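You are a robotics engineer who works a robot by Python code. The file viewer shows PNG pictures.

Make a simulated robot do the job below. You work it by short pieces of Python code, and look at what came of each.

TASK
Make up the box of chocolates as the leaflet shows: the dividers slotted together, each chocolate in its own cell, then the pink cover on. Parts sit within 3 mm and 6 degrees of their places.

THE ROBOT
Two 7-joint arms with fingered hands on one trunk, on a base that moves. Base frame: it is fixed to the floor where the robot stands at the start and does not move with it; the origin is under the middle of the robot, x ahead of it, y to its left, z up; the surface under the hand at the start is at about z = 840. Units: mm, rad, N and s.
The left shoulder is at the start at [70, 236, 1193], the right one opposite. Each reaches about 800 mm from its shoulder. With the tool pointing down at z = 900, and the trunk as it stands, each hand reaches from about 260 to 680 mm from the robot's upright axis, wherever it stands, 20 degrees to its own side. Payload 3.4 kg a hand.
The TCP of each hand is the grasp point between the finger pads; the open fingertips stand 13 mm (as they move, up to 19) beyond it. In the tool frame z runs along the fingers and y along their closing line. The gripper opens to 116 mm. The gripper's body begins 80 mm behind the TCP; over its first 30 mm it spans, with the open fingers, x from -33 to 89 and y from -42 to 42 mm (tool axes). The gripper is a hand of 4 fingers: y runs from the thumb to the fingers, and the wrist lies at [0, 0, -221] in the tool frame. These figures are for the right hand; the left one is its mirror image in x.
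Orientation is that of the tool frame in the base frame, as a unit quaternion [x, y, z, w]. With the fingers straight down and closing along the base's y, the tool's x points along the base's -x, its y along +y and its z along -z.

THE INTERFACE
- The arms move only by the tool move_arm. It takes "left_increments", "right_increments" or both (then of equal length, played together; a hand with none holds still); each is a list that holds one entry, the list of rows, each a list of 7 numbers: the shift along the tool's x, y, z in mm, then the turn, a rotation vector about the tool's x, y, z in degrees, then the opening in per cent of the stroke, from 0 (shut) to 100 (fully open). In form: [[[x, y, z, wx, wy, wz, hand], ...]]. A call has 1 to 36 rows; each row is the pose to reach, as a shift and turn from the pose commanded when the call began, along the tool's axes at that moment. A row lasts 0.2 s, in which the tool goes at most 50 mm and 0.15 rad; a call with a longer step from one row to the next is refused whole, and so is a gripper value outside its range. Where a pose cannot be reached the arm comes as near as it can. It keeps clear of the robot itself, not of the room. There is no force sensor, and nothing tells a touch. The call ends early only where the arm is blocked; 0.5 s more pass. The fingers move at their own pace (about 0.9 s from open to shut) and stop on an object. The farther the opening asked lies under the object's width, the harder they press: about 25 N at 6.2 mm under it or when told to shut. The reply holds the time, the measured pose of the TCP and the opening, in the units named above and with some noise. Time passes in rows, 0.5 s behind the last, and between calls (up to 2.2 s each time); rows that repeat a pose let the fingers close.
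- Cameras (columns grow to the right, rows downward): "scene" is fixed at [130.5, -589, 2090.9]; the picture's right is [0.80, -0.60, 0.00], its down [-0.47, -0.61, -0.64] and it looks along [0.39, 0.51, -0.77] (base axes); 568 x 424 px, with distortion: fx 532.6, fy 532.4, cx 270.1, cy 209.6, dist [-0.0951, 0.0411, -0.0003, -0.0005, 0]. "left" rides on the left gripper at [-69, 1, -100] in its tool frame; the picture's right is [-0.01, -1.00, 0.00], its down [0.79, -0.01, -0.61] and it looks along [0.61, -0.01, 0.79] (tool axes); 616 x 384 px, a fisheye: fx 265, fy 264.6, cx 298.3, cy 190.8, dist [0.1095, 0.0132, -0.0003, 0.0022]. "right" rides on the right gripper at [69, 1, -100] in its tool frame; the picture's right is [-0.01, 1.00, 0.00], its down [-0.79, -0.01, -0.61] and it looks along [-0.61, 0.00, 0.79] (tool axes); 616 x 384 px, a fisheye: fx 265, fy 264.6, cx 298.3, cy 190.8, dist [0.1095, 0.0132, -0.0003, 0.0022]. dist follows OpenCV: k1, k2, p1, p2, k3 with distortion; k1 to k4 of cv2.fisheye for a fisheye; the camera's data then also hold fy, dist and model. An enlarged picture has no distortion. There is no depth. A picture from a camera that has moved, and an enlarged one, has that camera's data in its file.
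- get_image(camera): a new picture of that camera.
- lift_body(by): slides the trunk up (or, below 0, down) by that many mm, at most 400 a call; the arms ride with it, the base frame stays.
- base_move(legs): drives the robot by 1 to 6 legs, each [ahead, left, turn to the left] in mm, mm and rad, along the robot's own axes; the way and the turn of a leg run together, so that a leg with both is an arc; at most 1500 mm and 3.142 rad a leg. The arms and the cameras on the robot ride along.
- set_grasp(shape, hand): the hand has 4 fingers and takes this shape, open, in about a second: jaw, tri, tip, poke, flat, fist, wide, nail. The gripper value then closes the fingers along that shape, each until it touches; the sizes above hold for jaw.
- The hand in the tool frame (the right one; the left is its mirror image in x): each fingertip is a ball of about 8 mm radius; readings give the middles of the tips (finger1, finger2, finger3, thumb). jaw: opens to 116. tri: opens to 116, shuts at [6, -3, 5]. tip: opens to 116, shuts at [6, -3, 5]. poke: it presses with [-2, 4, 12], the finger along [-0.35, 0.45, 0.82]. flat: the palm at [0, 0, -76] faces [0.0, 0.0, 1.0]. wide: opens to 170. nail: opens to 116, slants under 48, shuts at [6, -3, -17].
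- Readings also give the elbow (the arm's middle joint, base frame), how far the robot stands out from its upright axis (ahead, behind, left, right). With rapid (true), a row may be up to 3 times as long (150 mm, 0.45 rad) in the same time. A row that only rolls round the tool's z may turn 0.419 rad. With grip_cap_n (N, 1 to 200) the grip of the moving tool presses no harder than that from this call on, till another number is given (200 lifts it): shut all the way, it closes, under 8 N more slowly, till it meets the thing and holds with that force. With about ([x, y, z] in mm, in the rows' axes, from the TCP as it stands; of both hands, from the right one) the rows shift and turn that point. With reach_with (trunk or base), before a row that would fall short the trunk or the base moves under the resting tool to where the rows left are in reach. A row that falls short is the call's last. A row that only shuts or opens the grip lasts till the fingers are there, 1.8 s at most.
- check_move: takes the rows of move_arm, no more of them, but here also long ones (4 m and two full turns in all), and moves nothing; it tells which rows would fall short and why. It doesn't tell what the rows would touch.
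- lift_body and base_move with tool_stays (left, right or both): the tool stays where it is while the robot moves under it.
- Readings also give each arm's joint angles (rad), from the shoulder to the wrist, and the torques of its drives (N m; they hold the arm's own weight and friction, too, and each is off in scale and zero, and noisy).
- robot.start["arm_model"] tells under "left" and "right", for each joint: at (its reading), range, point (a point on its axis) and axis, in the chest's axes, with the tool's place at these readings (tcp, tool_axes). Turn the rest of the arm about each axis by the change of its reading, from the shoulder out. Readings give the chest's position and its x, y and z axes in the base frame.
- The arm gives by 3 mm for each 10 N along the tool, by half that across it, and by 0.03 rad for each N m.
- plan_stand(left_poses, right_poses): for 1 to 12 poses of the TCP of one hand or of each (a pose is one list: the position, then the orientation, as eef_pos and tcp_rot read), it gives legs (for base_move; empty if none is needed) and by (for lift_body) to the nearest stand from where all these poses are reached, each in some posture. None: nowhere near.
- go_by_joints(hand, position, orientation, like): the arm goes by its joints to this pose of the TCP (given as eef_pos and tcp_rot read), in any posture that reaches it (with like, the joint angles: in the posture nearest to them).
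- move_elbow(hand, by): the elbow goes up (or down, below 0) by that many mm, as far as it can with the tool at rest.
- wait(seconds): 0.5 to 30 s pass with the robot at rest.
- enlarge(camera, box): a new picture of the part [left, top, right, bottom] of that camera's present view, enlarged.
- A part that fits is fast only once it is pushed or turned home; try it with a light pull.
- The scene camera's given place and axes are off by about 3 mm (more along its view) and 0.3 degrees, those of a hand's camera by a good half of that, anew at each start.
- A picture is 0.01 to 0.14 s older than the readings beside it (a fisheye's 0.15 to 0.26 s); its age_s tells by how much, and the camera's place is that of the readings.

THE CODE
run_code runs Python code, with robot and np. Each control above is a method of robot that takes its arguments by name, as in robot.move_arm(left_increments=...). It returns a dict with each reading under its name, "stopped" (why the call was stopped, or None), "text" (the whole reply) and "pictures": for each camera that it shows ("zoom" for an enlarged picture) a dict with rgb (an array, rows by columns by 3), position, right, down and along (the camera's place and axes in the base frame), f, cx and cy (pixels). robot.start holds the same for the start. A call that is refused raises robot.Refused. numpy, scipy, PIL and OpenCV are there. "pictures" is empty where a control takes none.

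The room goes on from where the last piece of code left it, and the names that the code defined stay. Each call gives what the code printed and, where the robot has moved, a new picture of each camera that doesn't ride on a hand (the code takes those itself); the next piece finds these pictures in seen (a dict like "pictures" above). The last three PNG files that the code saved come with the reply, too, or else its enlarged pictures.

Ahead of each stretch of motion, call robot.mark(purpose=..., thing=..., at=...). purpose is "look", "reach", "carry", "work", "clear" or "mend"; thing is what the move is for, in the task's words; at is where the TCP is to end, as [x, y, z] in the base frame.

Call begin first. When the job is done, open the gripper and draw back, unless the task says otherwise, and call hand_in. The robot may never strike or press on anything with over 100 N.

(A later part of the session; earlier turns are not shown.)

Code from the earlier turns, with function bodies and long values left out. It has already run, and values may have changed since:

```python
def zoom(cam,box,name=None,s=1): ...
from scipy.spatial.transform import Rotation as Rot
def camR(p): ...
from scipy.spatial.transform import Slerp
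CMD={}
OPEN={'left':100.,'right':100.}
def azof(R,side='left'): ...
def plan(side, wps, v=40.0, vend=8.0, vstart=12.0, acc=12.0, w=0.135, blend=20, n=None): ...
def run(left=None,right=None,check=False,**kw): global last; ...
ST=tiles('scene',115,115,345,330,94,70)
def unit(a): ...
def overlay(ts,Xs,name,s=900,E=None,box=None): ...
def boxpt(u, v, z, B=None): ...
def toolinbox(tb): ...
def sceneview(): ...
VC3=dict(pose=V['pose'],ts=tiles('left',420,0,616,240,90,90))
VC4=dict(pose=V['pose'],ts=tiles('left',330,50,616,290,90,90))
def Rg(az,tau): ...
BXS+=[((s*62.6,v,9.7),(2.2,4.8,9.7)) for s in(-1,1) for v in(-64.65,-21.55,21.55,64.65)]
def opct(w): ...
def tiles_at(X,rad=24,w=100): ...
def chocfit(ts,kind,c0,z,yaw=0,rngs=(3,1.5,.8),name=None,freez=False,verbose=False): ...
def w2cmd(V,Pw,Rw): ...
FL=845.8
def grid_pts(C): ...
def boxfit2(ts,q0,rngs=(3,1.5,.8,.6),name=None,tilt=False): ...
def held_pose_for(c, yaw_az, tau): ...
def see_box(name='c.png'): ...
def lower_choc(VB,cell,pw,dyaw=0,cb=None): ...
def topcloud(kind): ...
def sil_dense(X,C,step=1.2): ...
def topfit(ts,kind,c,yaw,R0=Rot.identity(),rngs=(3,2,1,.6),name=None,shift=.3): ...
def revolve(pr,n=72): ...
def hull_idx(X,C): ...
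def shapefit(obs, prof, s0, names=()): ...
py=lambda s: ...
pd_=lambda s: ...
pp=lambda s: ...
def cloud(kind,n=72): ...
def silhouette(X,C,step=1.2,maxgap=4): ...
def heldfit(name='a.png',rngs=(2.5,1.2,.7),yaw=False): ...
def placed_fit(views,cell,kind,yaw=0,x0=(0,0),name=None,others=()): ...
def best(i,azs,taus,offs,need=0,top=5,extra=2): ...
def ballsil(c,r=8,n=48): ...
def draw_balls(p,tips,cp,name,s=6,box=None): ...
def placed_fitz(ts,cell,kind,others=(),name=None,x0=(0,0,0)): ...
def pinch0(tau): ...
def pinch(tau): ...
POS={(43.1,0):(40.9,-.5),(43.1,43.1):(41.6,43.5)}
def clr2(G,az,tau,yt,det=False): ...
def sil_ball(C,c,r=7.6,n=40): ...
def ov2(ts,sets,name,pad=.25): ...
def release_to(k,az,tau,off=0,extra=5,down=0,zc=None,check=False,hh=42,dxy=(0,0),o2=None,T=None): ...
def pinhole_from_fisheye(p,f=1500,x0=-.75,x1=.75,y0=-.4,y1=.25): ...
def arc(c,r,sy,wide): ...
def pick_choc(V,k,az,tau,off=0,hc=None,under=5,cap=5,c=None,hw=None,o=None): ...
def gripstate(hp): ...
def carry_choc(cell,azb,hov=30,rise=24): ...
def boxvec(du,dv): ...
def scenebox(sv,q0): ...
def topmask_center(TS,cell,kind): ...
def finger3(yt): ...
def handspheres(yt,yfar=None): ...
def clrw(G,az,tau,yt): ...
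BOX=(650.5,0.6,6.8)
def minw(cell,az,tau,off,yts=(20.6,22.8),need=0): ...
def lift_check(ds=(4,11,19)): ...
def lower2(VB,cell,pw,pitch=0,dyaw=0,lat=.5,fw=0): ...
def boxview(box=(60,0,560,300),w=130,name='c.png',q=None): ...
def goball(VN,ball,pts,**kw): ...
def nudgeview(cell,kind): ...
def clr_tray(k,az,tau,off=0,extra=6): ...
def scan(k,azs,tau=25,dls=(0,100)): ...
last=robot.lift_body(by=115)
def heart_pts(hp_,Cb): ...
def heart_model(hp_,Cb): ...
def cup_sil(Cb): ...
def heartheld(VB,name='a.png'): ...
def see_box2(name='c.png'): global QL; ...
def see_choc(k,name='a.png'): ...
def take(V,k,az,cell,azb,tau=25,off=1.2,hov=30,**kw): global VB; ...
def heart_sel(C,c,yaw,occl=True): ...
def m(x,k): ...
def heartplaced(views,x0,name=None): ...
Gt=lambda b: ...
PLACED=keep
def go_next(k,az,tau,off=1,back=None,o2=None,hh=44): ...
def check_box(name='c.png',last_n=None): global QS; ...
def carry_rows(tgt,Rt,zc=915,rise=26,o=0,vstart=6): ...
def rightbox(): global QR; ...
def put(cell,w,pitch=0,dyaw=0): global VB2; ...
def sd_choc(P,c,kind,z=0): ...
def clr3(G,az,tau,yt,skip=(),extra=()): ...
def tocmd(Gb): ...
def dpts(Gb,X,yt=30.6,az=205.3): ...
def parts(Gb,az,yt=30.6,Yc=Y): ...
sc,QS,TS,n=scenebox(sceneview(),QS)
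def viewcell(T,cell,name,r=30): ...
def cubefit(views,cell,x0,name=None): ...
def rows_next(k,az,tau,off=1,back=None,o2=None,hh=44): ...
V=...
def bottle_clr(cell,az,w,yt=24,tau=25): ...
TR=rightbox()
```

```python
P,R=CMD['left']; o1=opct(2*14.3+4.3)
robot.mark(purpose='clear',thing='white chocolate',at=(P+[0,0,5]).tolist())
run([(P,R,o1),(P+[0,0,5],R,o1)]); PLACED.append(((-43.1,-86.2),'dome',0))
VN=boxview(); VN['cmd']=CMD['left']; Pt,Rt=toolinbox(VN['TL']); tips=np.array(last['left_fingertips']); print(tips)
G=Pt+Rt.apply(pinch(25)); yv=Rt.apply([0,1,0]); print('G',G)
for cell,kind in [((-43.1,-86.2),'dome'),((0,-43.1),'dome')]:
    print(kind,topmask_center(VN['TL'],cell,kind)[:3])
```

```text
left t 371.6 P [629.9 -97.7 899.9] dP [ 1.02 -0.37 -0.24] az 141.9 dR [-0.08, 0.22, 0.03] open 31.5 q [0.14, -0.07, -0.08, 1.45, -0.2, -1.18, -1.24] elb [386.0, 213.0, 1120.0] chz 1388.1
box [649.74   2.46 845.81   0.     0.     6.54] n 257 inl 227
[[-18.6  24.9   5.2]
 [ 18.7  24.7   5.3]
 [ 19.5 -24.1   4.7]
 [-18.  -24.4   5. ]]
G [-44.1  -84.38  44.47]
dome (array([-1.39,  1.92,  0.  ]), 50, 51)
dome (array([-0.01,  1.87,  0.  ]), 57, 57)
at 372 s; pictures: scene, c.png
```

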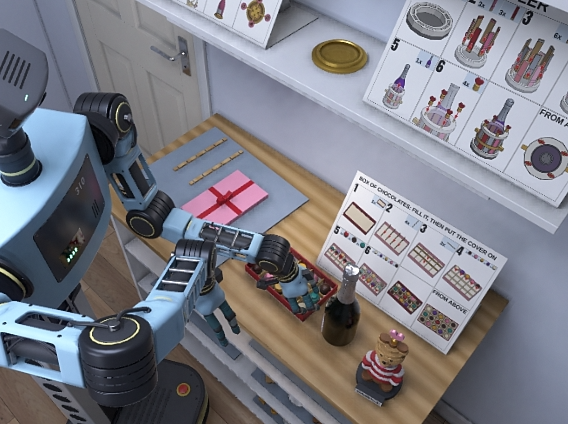

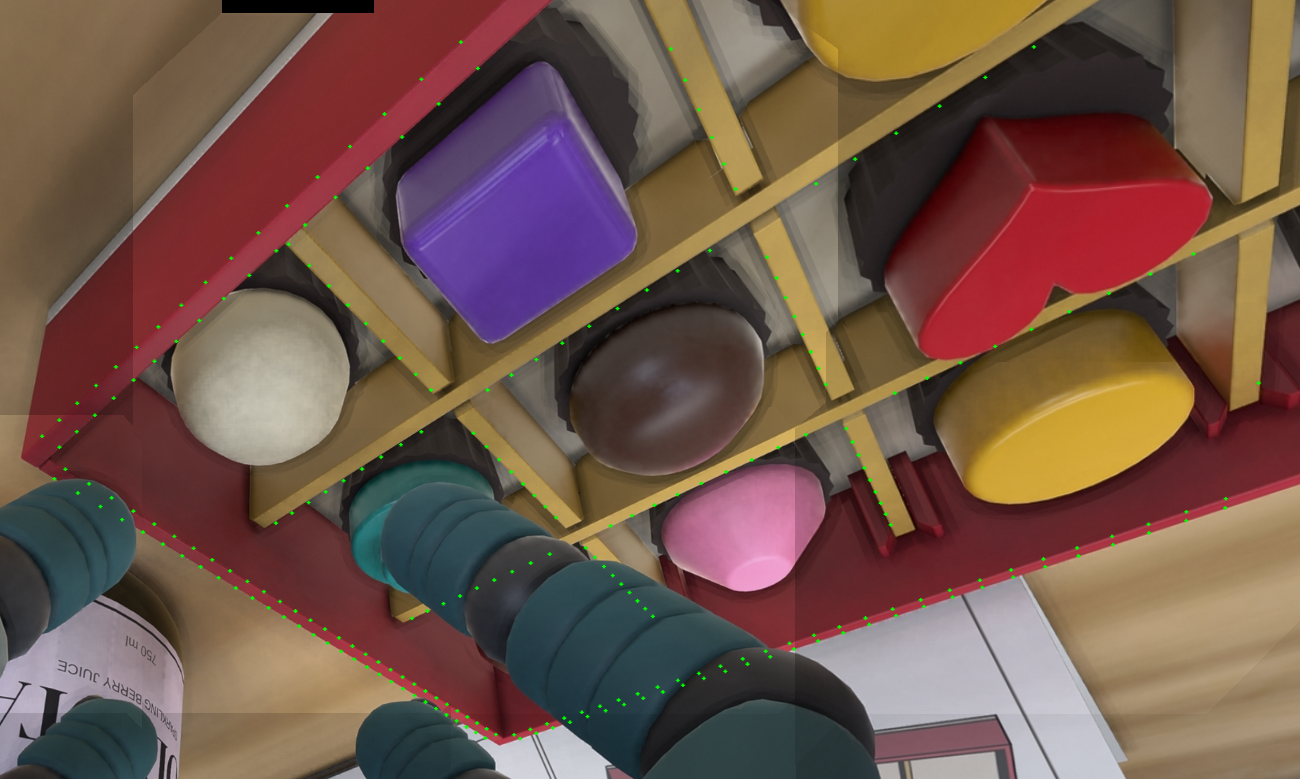

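```python
TR=rightbox()
for cell,kind in [((-43.1,-86.2),'dome')]: print('right',kind,topmask_center(TR,cell,kind)[:3])
Wc=np.array([-43.1-1.45,-86.2+1.8]); Bc=np.array([-43.1+1.1,86.2+2.2]); POS[(-43.1,-86.2)]=tuple(Wc); POS[(-43.1,86.2)]=tuple(Bc)
print(BXS); azb=azof(Rt,'left'); print(azb,yv)
def pd(a): return np.array([np.cos(np.radians(a)),np.sin(np.radians(a))])
def contact(Gb,az,yt,c):
    R=Rg(az,25); H=handspheres(yt); P=R.apply(H[:,:3]-pinch0(25))+np.array(Gb,float); d=sd_choc(P,np.array(c),'dome')-H[:,3]; i=np.argmin(d); return ('nail' if H[i,3]<1 else 'ball',round(float(d[i]),1),round(float(np.degrees(np.arctan2(*(c-P[i,:2])[::-1])))))
for ang in (115,125):
    for rho in (19,17,15.5,13.5):
        Gb=np.r_[Wc+pd(ang)*rho,28]+yv*24.4; print('white',ang,rho,contact(Gb,azb,24.4,Wc),clr3(Gb,azb,25,24.4))
for ang in (35,42):
    for rho in (19,17,15.5,13.5):
        Gb=np.r_[Bc+pd(ang)*rho,28]+yv*36; print('brown',ang,rho,contact(Gb,azb,36,Bc),clr3(Gb,azb,25,36))
```

```text
n 258 inl 245 med 0.038
right box [651.24   1.81 842.66   0.04   0.04   6.72] 240 430
right dome (array([-1.45,  1.71,  0.  ]), 47, 48)
[((-66.2, 0, 14.15), (1.45, 110.75, 14.15)), ((66.2, 0, 14.15), (1.45, 110.75, 14.15)), ((0, -109.3, 14.15), (67.6, 1.45, 14.15)), ((0, 109.3, 14.15), (67.6, 1.45, 14.15)), ((0, -64.65, 7.7), (64.2, 1.5, 7.7)), ((0, -21.55, 7.7), (64.2, 1.5, 7.7)), ((0, 21.55, 7.7), (64.2, 1.5, 7.7)), ((0, 64.65, 7.7), (64.2, 1.5, 7.7)), ((-21.55, 0, 7.7), (1.5, 107.2, 7.7)), ((21.55, 0, 7.7), (1.5, 107.2, 7.7)), ((-62.6, -64.65, 9.7), (2.2, 4.8, 9.7)), ((-62.6, -21.55, 9.7), (2.2, 4.8, 9.7)), ((-62.6, 21.55, 9.7), (2.2, 4.8, 9.7)), ((-62.6, 64.65, 9.7), (2.2, 4.8, 9.7)), ((62.6, -64.65, 9.7), (2.2, 4.8, 9.7)), ((62.6, -21.55, 9.7), (2.2, 4.8, 9.7)), ((62.6, 21.55, 9.7), (2.2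, 4.8, 9.7)), ((62.6, 64.65, 9.7), (2.2, 4.8, 9.7))]
135.3754155195915 [-0.7  -0.71  0.  ]
white 115 19 ('nail', 2.1, -91) (np.float64(0.7), [(2.1, 'dome', (-43.1, -86.2)), (5.1, 'cube', (-43.1, -43.1)), (17.7, 'teal', (0, -86.2))])
white 115 17 ('nail', 0.6, -95) (np.float64(1.1), [(0.6, 'dome', (-43.1, -86.2)), (6.5, 'cube', (-43.1, -43.1)), (17.4, 'teal', (0, -86.2))])
white 115 15.5 ('nail', -0.5, -99) (np.float64(2.2), [(-0.5, 'dome', (-43.1, -86.2)), (7.4, 'cube', (-43.1, -43.1)), (17.2, 'teal', (0, -86.2))])
white 115 13.5 ('nail', -1.8, -106) (np.float64(3.5), [(-1.8, 'dome', (-43.1, -86.2)), (8.8, 'cube', (-43.1, -43.1)), (17.0, 'teal', (0, -86.2))])
white 125 19 ('nail', 0.9, -78) (np.float64(1.0), [(0.9, 'dome', (-43.1, -86.2)), (6.6, 'cube', (-43.1, -43.1)), (19.7, 'teal', (0, -86.2))])
white 125 17 ('nail', -0.6, -82) (np.float64(2.3), [(-0.6, 'dome', (-43.1, -86.2)), (7.6, 'cube', (-43.1, -43.1)), (19.3, 'teal', (0, -86.2))])
white 125 15.5 ('nail', -1.7, -86) (np.float64(3.2), [(-1.7, 'dome', (-43.1, -86.2)), (8.4, 'cube', (-43.1, -43.1)), (19.0, 'teal', (0, -86.2))])
white 125 13.5 ('nail', -2.9, -94) (np.float64(4.4), [(-2.9, 'dome', (-43.1, -86.2)), (9.7, 'cube', (-43.1, -43.1)), (18.6, 'teal', (0, -86.2))])
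brown 35 19 ('ball', 3.4, -145) (np.float64(-1.3), [(3.4, 'dome', (-43.1, 86.2)), (6.3, 'teal', (0, 86.2)), (12.2, 'yellow', (-43.1, 0))])
brown 35 17 ('ball', 1.9, -145) (np.float64(-0.4), [(1.9, 'dome', (-43.1, 86.2)), (7.1, 'teal', (0, 86.2)), (12.2, 'yellow', (-43.1, 0))])
brown 35 15.5 ('ball', 0.8, -145) (np.float64(0.3), [(0.8, 'dome', (-43.1, 86.2)), (7.8, 'teal', (0, 86.2)), (12.2, 'yellow', (-43.1, 0))])
brown 35 13.5 ('ball', -0.5, -145) (np.float64(1.3), [(-0.5, 'dome', (-43.1, 86.2)), (8.9, 'teal', (0, 86.2)), (12.3, 'yellow', (-43.1, 0))])
brown 42 19 ('ball', 3.4, -138) (np.float64(-2.6), [(3.4, 'dome', (-43.1, 86.2)), (8.3, 'teal', (0, 86.2)), (13.2, 'yellow', (-43.1, 0))])
brown 42 17 ('ball', 1.9, -138) (np.float64(-1.6), [(1.9, 'dome', (-43.1, 86.2)), (8.3, 'teal', (0, 86.2)), (13.0, 'yellow', (-43.1, 0))])
brown 42 15.5 ('ball', 0.8, -138) (np.float64(-0.9), [(0.8, 'dome', (-43.1, 86.2)), (8.4, 'teal', (0, 86.2)), (13.0, 'yellow', (-43.1, 0))])
brown 42 13.5 ('ball', -0.5, -138) (np.float64(0.2), [(-0.5, 'dome', (-43.1, 86.2)), (8.7, 'teal', (0, 86.2)), (13.0, 'yellow', (-43.1, 0))])
at 372 s; pictures: 2292_zoom.png, 2293_zoom.png
```

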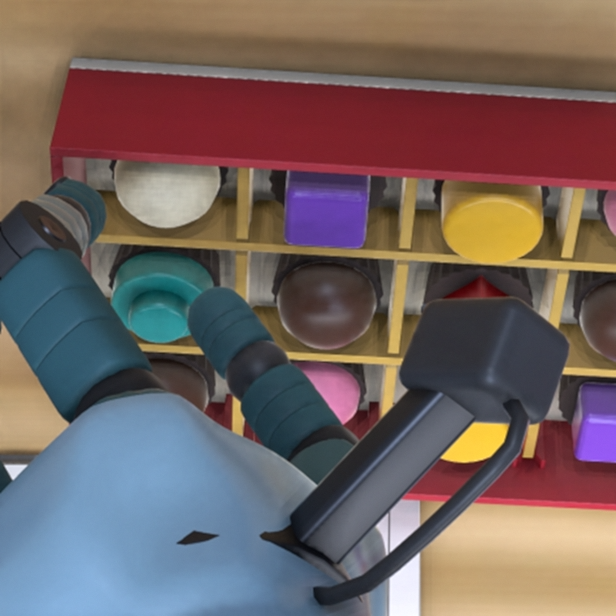

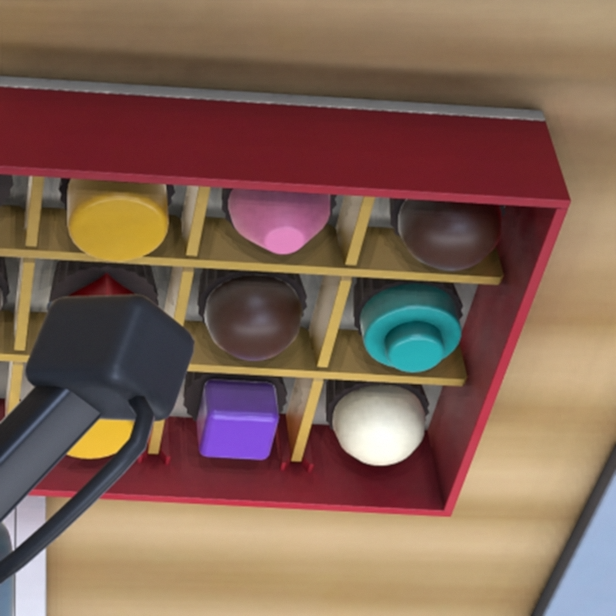

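```python
for az in (190,205):
  y_=Rg(az,25).apply([0,1,0])
  for ang in (35,42):
    for rho in (18,16,14):
        Gb=np.r_[Bc+pd(ang)*rho,28]-y_*24.4; print('brown',az,ang,rho,contact(Gb,az,24.4,Bc),clr3(Gb,az,25,24.4))
ball=G-yv*24.4; S0=Wc+pd(121)*19.3
print(clr3(np.r_[S0,28.3]+yv*24.4,azb,25,24.4))
wp=goball(VN,ball,[np.r_[S0,45],np.r_[S0,41]]); rows=plan('left',wp,v=12,vstart=6,vend=3,acc=5,blend=3)
robot.mark(purpose='reach',thing='white chocolate',at=rows[-1][0].tolist()); run(rows)
VN=boxview(); VN['cmd']=CMD['left']; Pt,Rt=toolinbox(VN['TL']); tips=np.array(last['left_fingertips']); print(tips)
G=Pt+Rt.apply(pinch(25)); yv=Rt.apply([0,1,0]); print('G',G,'ball',G-yv*24.4,S0)
print(topmask_center(VN['TL'],(-43.1,-86.2),'dome')[:3])
```

```text
brown 190 35 18 ('ball', 2.6, -145) (np.float64(1.1), [(2.6, 'dome', (-43.1, 86.2)), (7.0, 'teal', (0, 86.2)), (26.3, 'dome', (43.1, 86.2))])
brown 190 35 16 ('ball', 1.1, -145) (np.float64(2.3), [(1.1, 'dome', (-43.1, 86.2)), (7.9, 'teal', (0, 86.2)), (27.0, 'dome', (43.1, 86.2))])
brown 190 35 14 ('ball', -0.3, -145) (np.float64(3.2), [(-0.3, 'dome', (-43.1, 86.2)), (8.9, 'teal', (0, 86.2)), (27.9, 'dome', (43.1, 86.2))])
brown 190 42 18 ('ball', 2.6, -138) (np.float64(-0.6), [(2.6, 'dome', (-43.1, 86.2)), (9.0, 'teal', (0, 86.2)), (28.0, 'dome', (43.1, 86.2))])
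brown 190 42 16 ('ball', 1.1, -138) (np.float64(0.7), [(1.1, 'dome', (-43.1, 86.2)), (9.6, 'teal', (0, 86.2)), (28.5, 'dome', (43.1, 86.2))])
brown 190 42 14 ('ball', -0.3, -138) (np.float64(2.1), [(-0.3, 'dome', (-43.1, 86.2)), (10.4, 'teal', (0, 86.2)), (29.1, 'dome', (43.1, 86.2))])
brown 205 35 18 ('ball', 2.6, -145) (np.float64(1.1), [(2.6, 'dome', (-43.1, 86.2)), (7.8, 'teal', (0, 86.2)), (32.2, 'pink', (-43.1, 43.1))])
brown 205 35 16 ('ball', 1.1, -145) (np.float64(2.2), [(1.1, 'dome', (-43.1, 86.2)), (8.7, 'teal', (0, 86.2)), (31.0, 'pink', (-43.1, 43.1))])
brown 205 35 14 ('ball', -0.3, -145) (np.float64(2.9), [(-0.3, 'dome', (-43.1, 86.2)), (9.6, 'teal', (0, 86.2)), (29.8, 'pink', (-43.1, 43.1))])
brown 205 42 18 ('ball', 2.6, -138) (np.float64(-0.6), [(2.6, 'dome', (-43.1, 86.2)), (9.9, 'teal', (0, 86.2)), (33.2, 'pink', (-43.1, 43.1))])
brown 205 42 16 ('ball', 1.1, -138) (np.float64(0.7), [(1.1, 'dome', (-43.1, 86.2)), (10.4, 'teal', (0, 86.2)), (31.9, 'pink', (-43.1, 43.1))])
brown 205 42 14 ('ball', -0.3, -138) (np.float64(2.1), [(-0.3, 'dome', (-43.1, 86.2)), (11.1, 'teal', (0, 86.2)), (30.6, 'pink', (-43.1, 43.1))])
(np.float64(1.0), [(1.7, 'dome', (-43.1, -86.2)), (5.9, 'cube', (-43.1, -43.1)), (19.2, 'teal', (0, -86.2))])
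left t 373.4 P [ 603.7 -101.3  897.9] dP [ 2.09 -0.04  1.25] az 141.9 dR [-0.08, 0.22, 0.03] open 31.6 q [0.09, -0.11, -0.12, 1.49, -0.25, -1.18, -1.19] elb [368.0, 218.0, 1118.0] chz 1388.1
box [651.07   2.22 846.25   0.     0.     6.62] n 244 inl 238
[[-18.6  24.9   5.2]
 [ 18.7  24.7   5.3]
 [ 19.5 -24.1   4.7]
 [-18.  -24.4   5. ]]
G [-71.94 -84.39  41.92] ball [-54.75 -67.07  41.84] [-54.49 -67.86]
(array([-1.51,  1.88,  0.  ]), 33, 49)
at 374 s; pictures: scene, c.png
```

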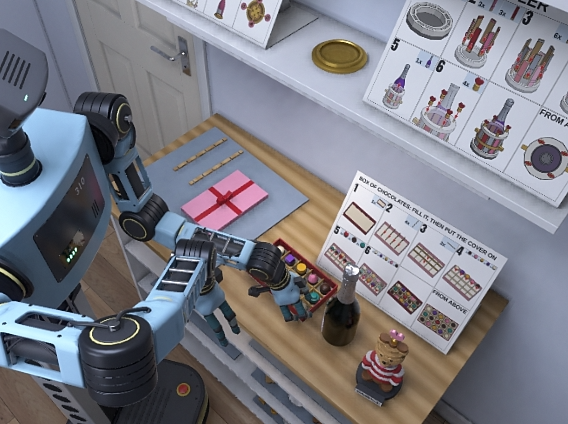

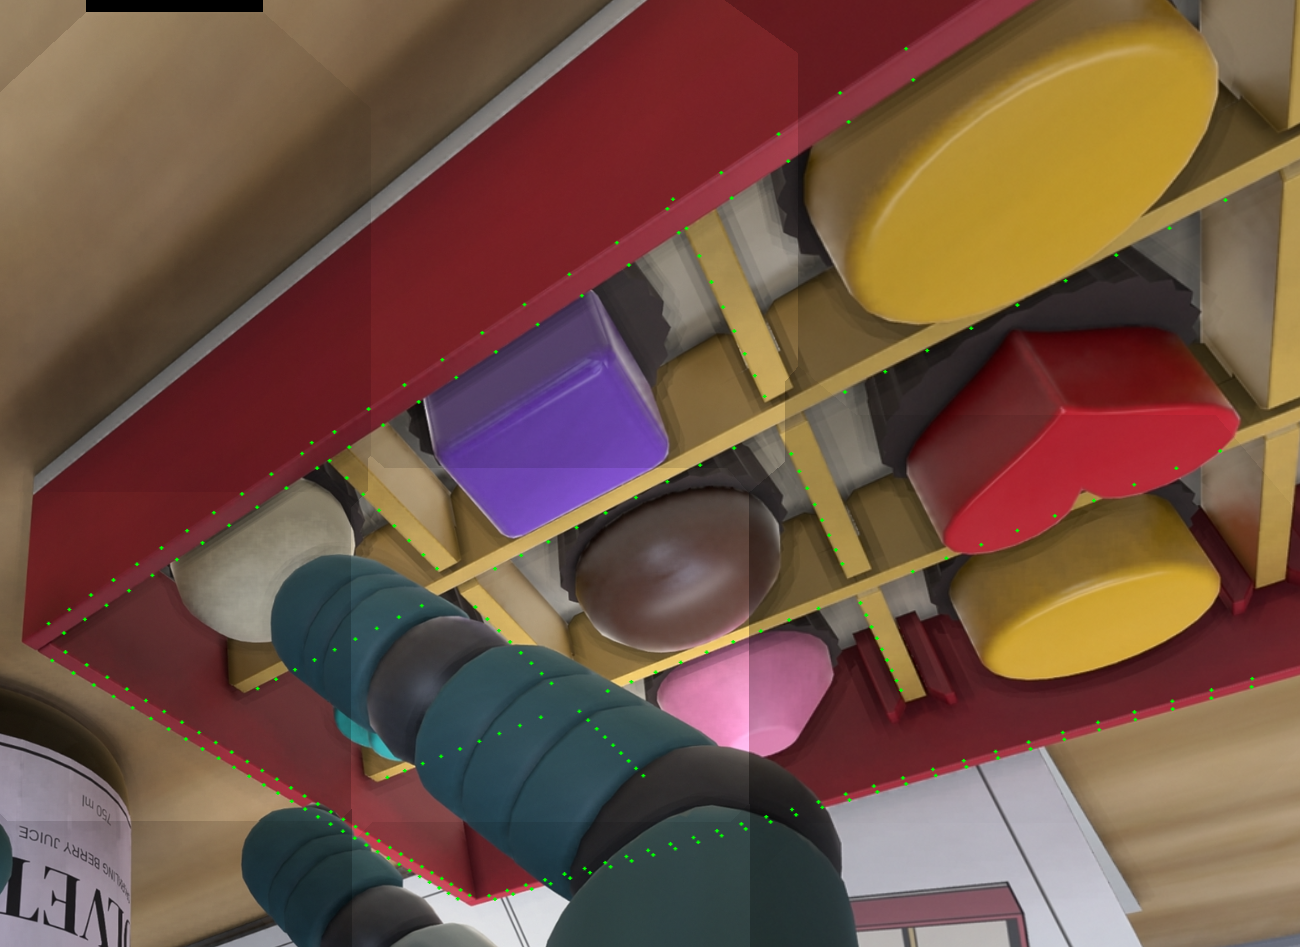

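```python
ball=G-yv*24.4; dm=pd(-48)
pts=[(*S0,36.5),(*S0,31.5),(*(S0+dm*.4),28.8),(*(S0+dm*1.7),28.2),(*(S0+dm*3.0),28.1),(*(S0+dm*4.2),28.1)]
rows=goball(VN,ball,pts); robot.mark(purpose='work',thing='white chocolate',at=rows[-1][0].tolist()); run(rows)
VN=boxview(); VN['cmd']=CMD['left']; Pt,Rt=toolinbox(VN['TL']); tips=np.array(last['left_fingertips']); print(tips)
G=Pt+Rt.apply(pinch(25)); yv=Rt.apply([0,1,0]); print('G',G,'ball',G-yv*24.4,pts[-1])
print(topmask_center(VN['TL'],(-43.1,-86.2),'dome')[:3])
TR=rightbox(); x,ni,n,X=topmask_center(TR,(-43.1,-86.2),'dome'); print('right',x,ni,n); overlay(TR,[X],'b.png',box=viewcell(TR,(-43,-86),'',30))
sc,QS2,TS,n=scenebox(sceneview(),QS); x,ni,n,X=topmask_center(TS,(-43.1,-86.2),'dome'); print('scene',QS2,x,ni,n); overlay(TS,[X],'a.png',box=viewcell(TS,(-43,-86),'',30))
```

```text
left t 375.4 P [ 605.3 -104.2  882.3] dP [ 0.13  0.57 -0.62] az 141.9 dR [-0.08, 0.22, 0.03] open 31.6 q [0.12, -0.1, -0.12, 1.42, -0.24, -1.14, -1.18] elb [374.0, 216.0, 1124.0] chz 1388.1
box [649.04   2.72 844.92   0.     0.     6.48] n 183 inl 176
[[-18.6  24.9   5.2]
 [ 18.7  24.7   5.3]
 [ 19.5 -24.1   4.7]
 [-18.  -24.4   5. ]]
G [-68.44 -88.56  27.76] ball [-51.29 -71.2   27.67] (np.float64(-51.67988629905685), np.float64(-70.97787936345429), 28.1)
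(array([-0.68, -0.32,  0.  ]), 34, 49)
n 225 inl 215 med 0.037
right box [649.98   1.03 843.77   0.11   0.22   6.8 ] 212 430
right [-0.87  0.5   0.  ] 31 49
scene [647.25  -0.32 842.04  -0.14   0.14   6.83] [-0.93  0.89  0.  ] 33 48
at 376 s; pictures: scene, c.png, b.png, a.png
```

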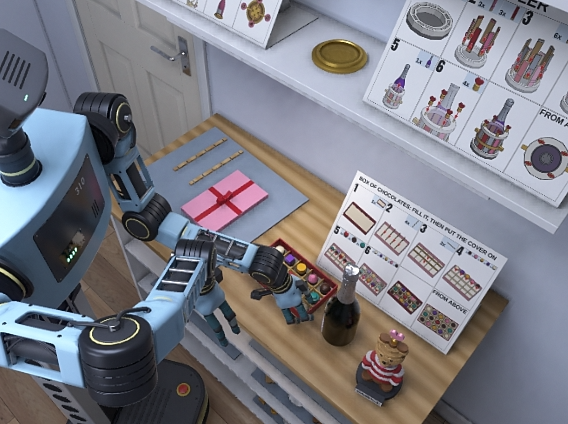

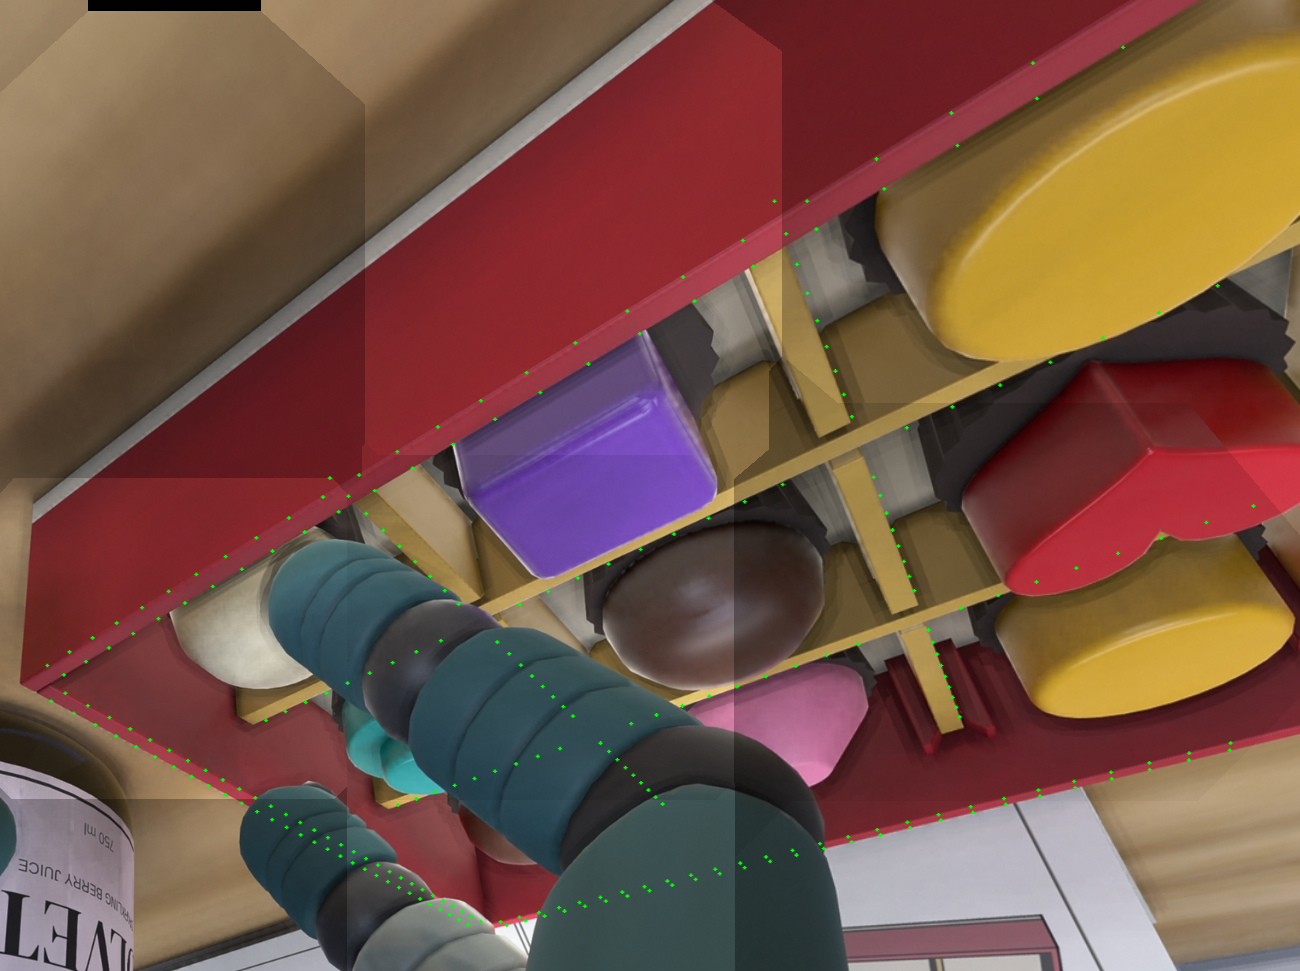

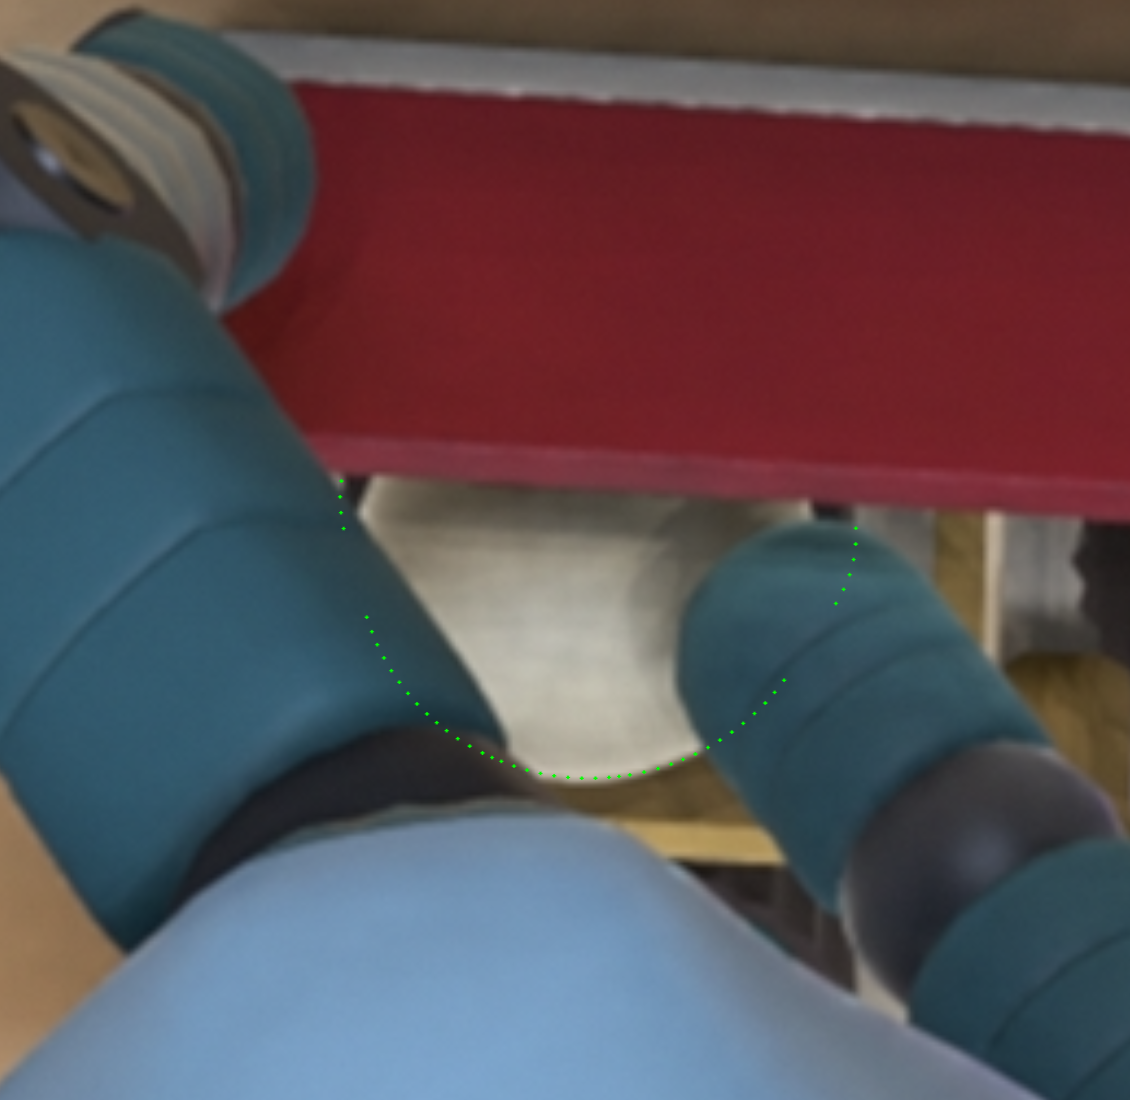

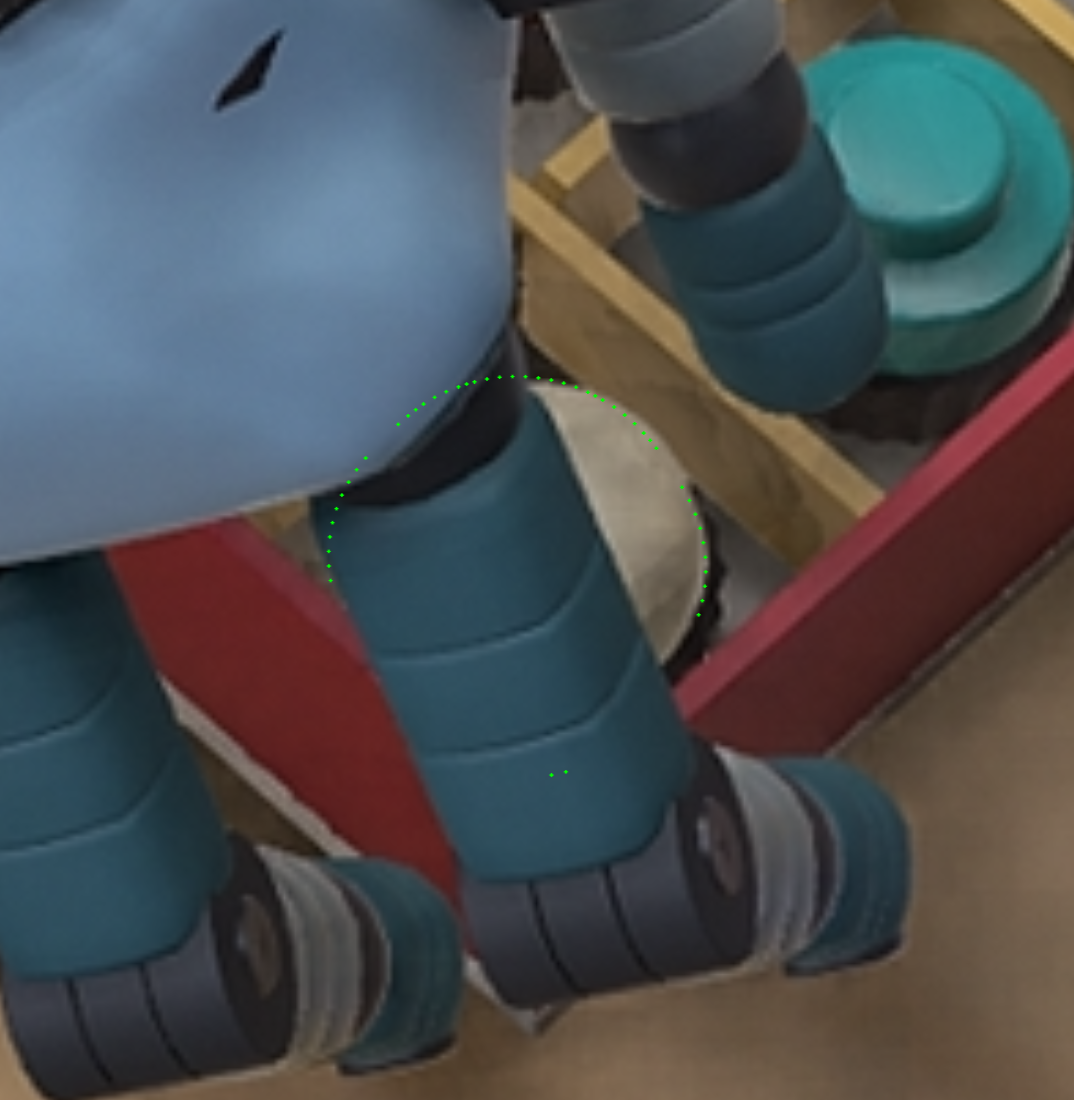

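```python
POS[(-43.1,-86.2)]=(-43.9,-85.9)
S1=Bc+pd(36)*17.8; azn=190; Rn=Rg(azn,25); Gn=np.r_[S1,41.5]-Rn.apply([0,1,0])*24.6; Pn=Gn-Rn.apply(pinch(25))
P,R=CMD['left']; o=OPEN['left']
def b2c(Pb,Rb): return P+R.apply(Rt.inv().apply(Pb-Pt)),R*(Rt.inv()*Rb)
T,RT=b2c(Pn,Rn); sl=Slerp([0,1],Rot.concatenate([R,RT])); bk=b2c(Pt+np.r_[-dm*1.2,0],Rt)[0]; d=unit((T-P)*[1,1,0])
rows=plan('left',[(bk+[0,0,3],R,o),(bk+[0,0,17],R,o),(bk+d*18+[0,0,25],sl(.04),o),(T-d*20+[0,0,11],sl(.96),o),(T,RT,o)],vstart=4,vend=4,blend=5)
print(len(rows),T); run(rows,check=True)
robot.mark(purpose='reach',thing='brown chocolate',at=T.tolist()); run(rows)
VN=boxview(); VN['cmd']=CMD['left']; Pt,Rt=toolinbox(VN['TL']); tips=np.array(last['left_fingertips']); print(tips)
G=Pt+Rt.apply(pinch(25)); yv=Rt.apply([0,1,0]); print('G',G,'ball',G+yv*24.6,S1,azof(Rt,'left'))
print(topmask_center(VN['TL'],(-43.1,86.2),'dome')[:3])
sc,QS2,TS,n=scenebox(sceneview(),QS); x,ni,n,X=topmask_center(TS,(-43.1,-86.2),'dome'); print('scene white',QS2,x,ni,n)
```

```text
12 [620.76 126.16 897.07]
every row is in reach
left fingertips at the last pose, as now bent (base frame): [[613.0, 98.0, 885.0], [646.0, 109.0, 901.0], [632.0, 155.0, 901.0], [600.0, 146.0, 885.0]]
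left t 378.7 P [620.8 127.1 896.9] dP [ 0.04  0.94 -0.17] az 196.6 dR [-0.06, -0.13, 0.15] open 31.6 q [-0.3, -0.14, 0.14, 1.91, -0.47, -1.35, -0.53] elb [303.0, 303.0, 1120.0] chz 1388.2
box [648.02   0.79 845.4    0.     0.     6.53] n 238 inl 226
[[-18.6  24.9   5.2]
 [ 18.7  24.7   5.3]
 [ 19.5 -24.1   4.7]
 [-18.  -24.4   5. ]]
G [-30.94 125.49  41.52] ball [-26.64 101.27  41.56] [-27.6   98.86] 190.1117235707873
(array([0.93, 2.34, 0.  ]), 52, 54)
scene white [647.47  -0.08 841.57  -0.09   0.14   6.81] [-0.57 -0.56  0.  ] 45 47
at 379 s; pictures: scene, c.png
```

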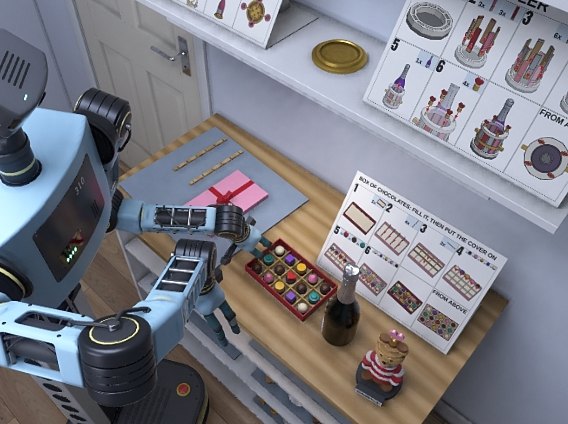

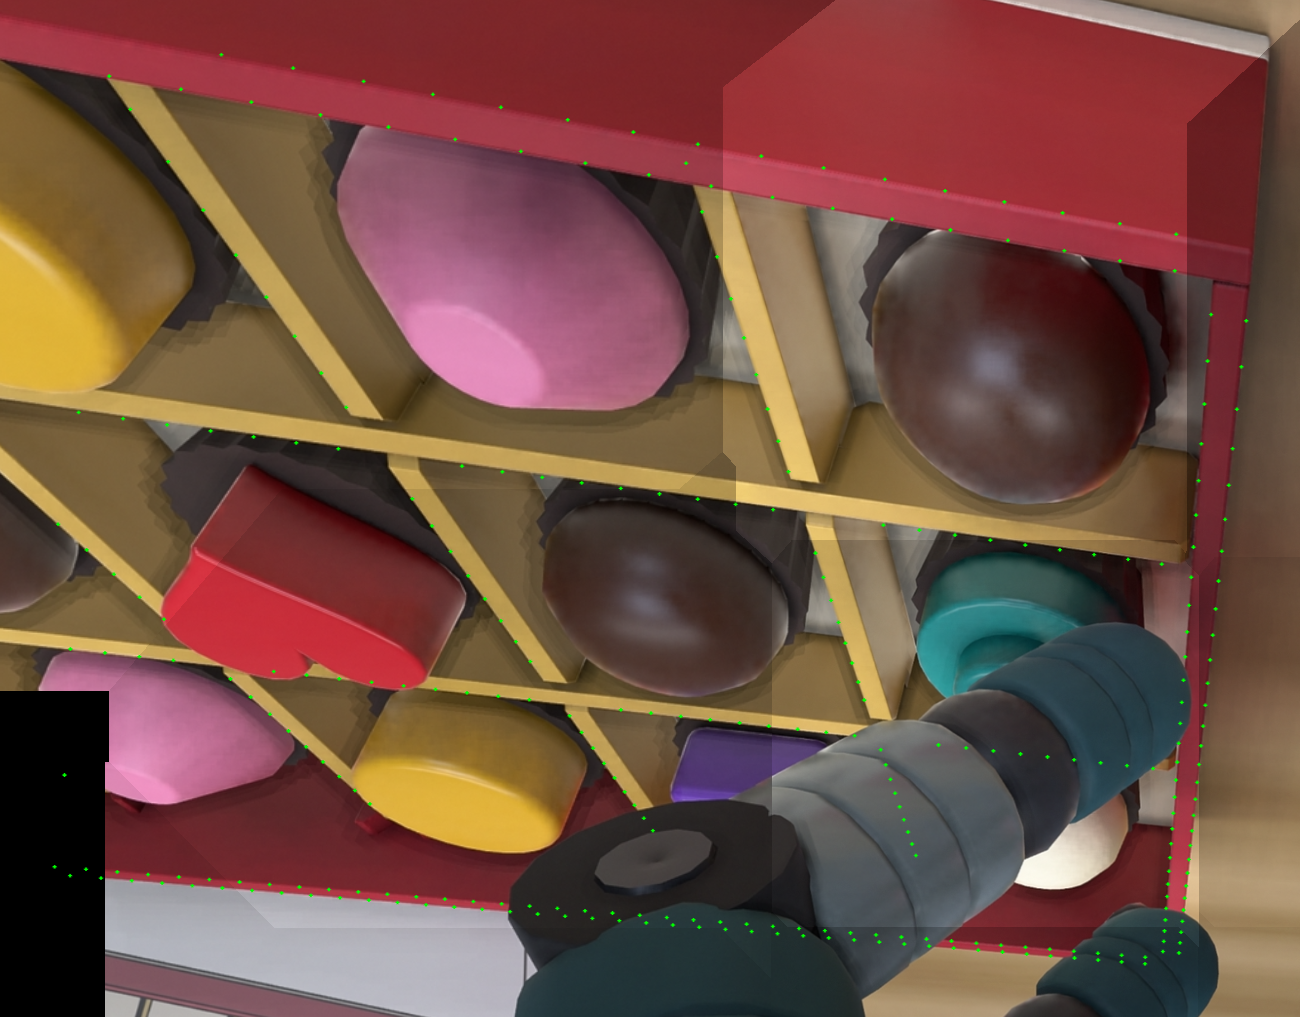

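```python
ball=G+yv*24.6; dm=pd(229); S1=np.array([-27.7,98.6])
pts=[(*S1,37.5),(*S1,32.5),(*(S1+dm*.5),28.8),(*(S1+dm*2),28.0),(*(S1+dm*3.5),27.9),(*(S1+dm*4.9),27.9)]
rows=goball(VN,ball,pts); robot.mark(purpose='work',thing='brown chocolate',at=rows[-1][0].tolist()); run(rows)
VN=boxview(); VN['cmd']=CMD['left']; Pt,Rt=toolinbox(VN['TL']); tips=np.array(last['left_fingertips']); print(tips)
G=Pt+Rt.apply(pinch(25)); yv=Rt.apply([0,1,0]); print('G',G,'ball',G+yv*24.6,pts[-1])
print(topmask_center(VN['TL'],(-43.1,86.2),'dome')[:3])
```

```text
left t 380.7 P [617.5 121.  884.3] dP [0.31 1.64 0.88] az 196.6 dR [-0.06, -0.13, 0.15] open 31.6 q [-0.29, -0.14, 0.13, 1.86, -0.48, -1.32, -0.5] elb [301.0, 298.0, 1120.0] chz 1388.2
box [647.76   1.05 846.29   0.     0.     6.57] n 218 inl 210
[[-18.6  24.9   5.2]
 [ 18.7  24.7   5.3]
 [ 19.5 -24.1   4.7]
 [-18.  -24.4   5. ]]
G [-34.47 119.11  28.14] ball [-30.18  94.89  28.17] (np.float64(-30.914689242053484), np.float64(94.90192305690842), 27.9)
(array([0.12, 1.65, 0.  ]), 49, 53)
at 381 s; pictures: scene, c.png
```

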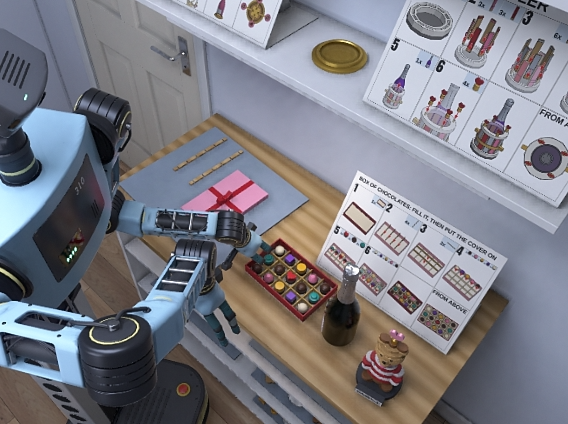

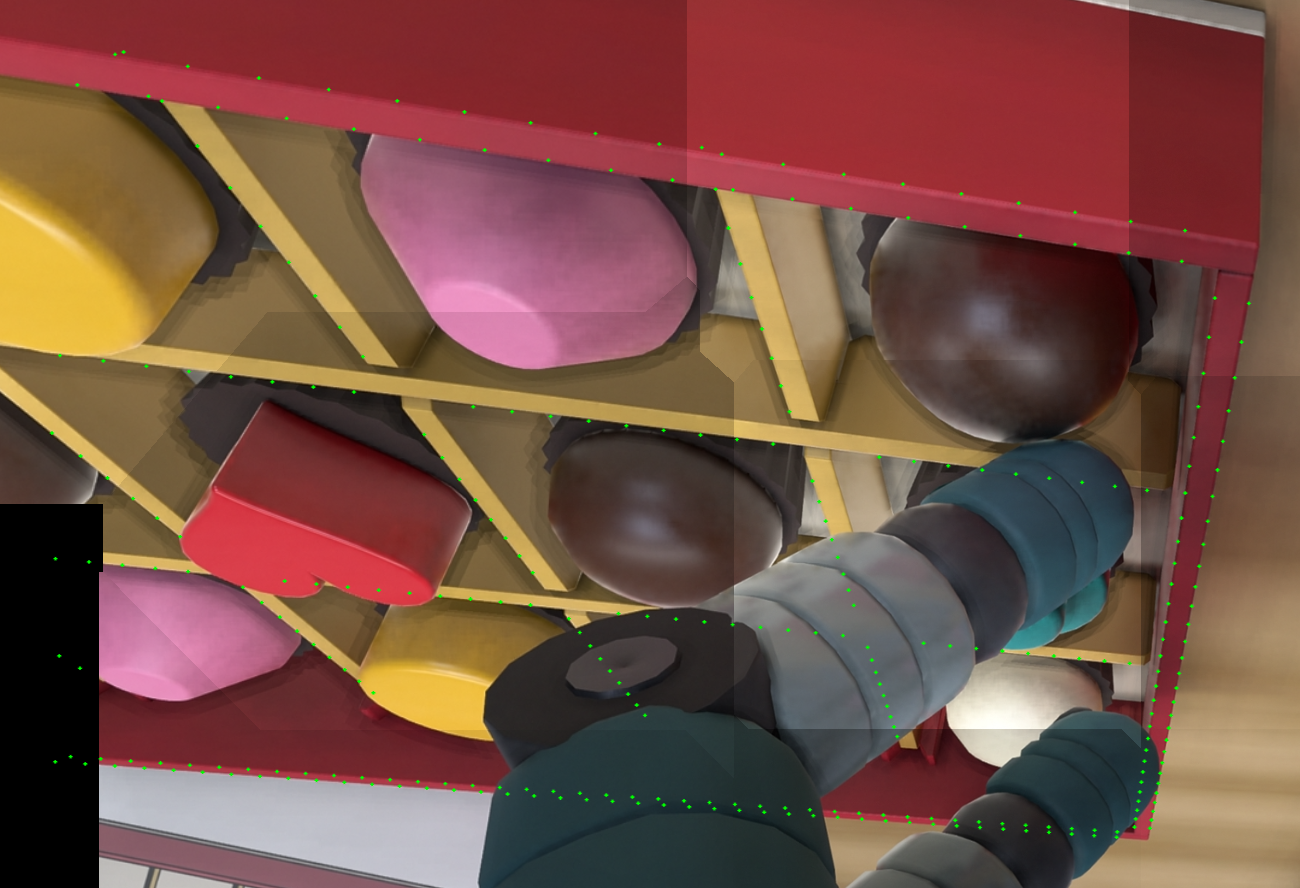

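```python
from PIL import Image
z=robot.enlarge(camera='scene',box=[176,160,276,244])['pictures']['zoom']; Image.fromarray(z['rgb']).resize((z['rgb'].shape[1]*2,z['rgb'].shape[0]*2),Image.LANCZOS).save('a.png')
z=robot.enlarge(camera='scene',box=[315,170,505,355])['pictures']['zoom']; Image.fromarray(z['rgb']).resize((z['rgb'].shape[1]*2,z['rgb'].shape[0]*2),Image.LANCZOS).save('b.png')
```

```text
at 381 s; pictures: a.png, b.png
```

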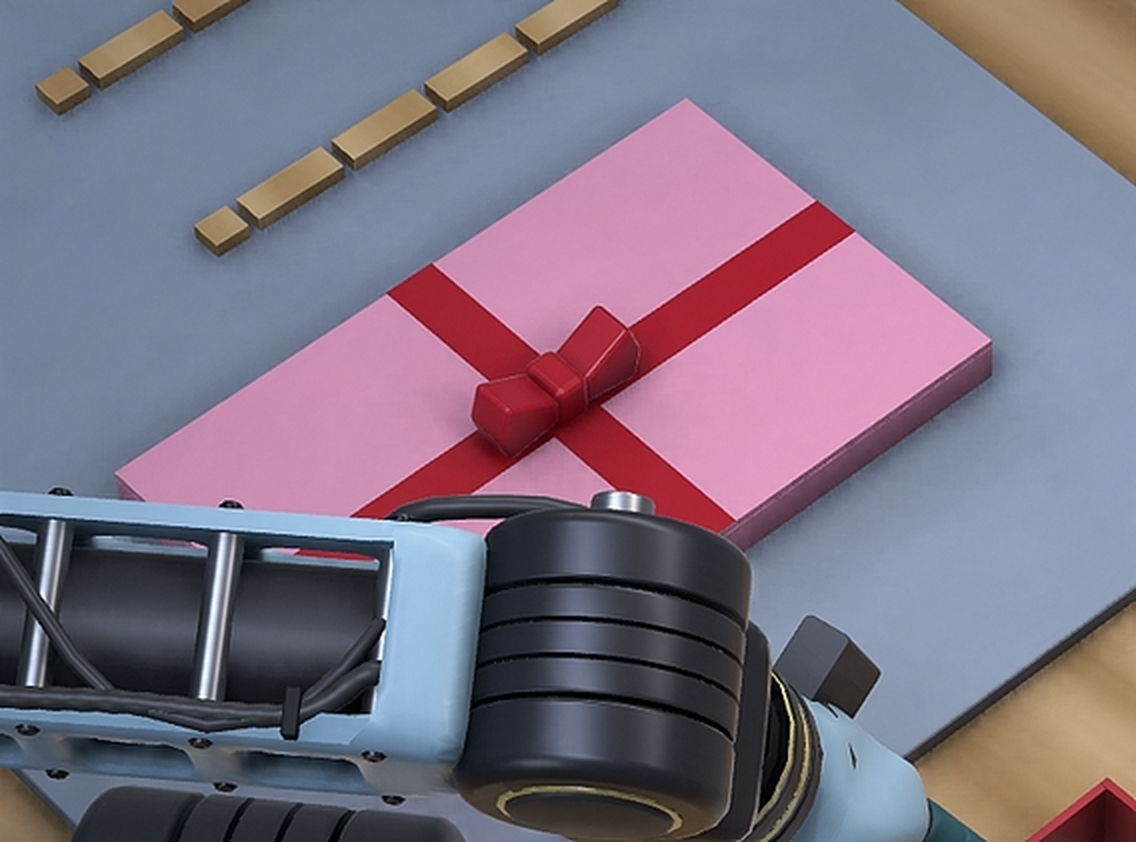

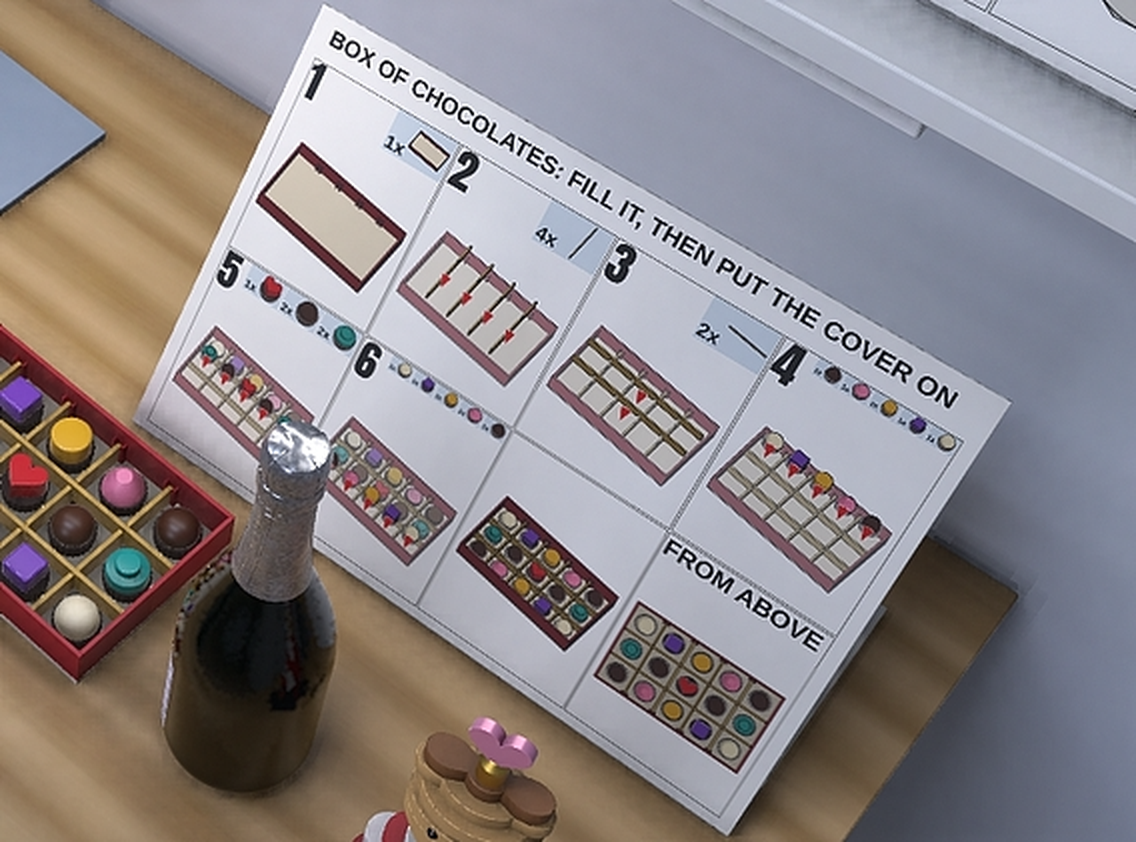

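```python
for n,v in (('VC3',VC3),('VC4',VC4)):
    print(n,type(v),v.keys() if isinstance(v,dict) else len(v))
    ts=v['ts'] if isinstance(v,dict) else v; print(len(ts),ts[0]['position'],ts[0]['along'])
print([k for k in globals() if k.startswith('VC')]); print(len(ST))
ex,ey=np.r_[pd(6.2),0],np.r_[pd(96.2),0]
def showat(ts,X,name,r):
    C=np.array(ts[0]['position']); M=camR(ts[0]); Q=(np.array([[a,b,c] for a in(-r[0],r[0]) for b in(-r[1],r[1]) for c in(-r[2],r[2])])+X-C)@M.T; a=Q[:,0]/Q[:,2]; b=Q[:,1]/Q[:,2]
    overlay(ts,[((np.array(X)-C)@M.T)[None]],name,box=(a.min(),a.max(),b.min(),b.max()))
showat(VC3['ts'],[661,334,870],'a.png',(45,30,15)); showat(VC4['ts'],[661,334,870],'b.png',(45,30,15))
z=zoom('scene',[211,181,241,211]); Image.fromarray(z['rgb']).resize((z['rgb'].shape[1]*2,z['rgb'].shape[0]*2),Image.LANCZOS).save('c.png'); ZB=z
```

```text
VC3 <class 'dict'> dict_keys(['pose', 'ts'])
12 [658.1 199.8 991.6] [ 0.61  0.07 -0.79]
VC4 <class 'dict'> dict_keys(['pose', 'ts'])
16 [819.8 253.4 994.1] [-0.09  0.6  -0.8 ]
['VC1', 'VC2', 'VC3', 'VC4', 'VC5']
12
at 381 s; pictures: a.png, b.png, c.png
```

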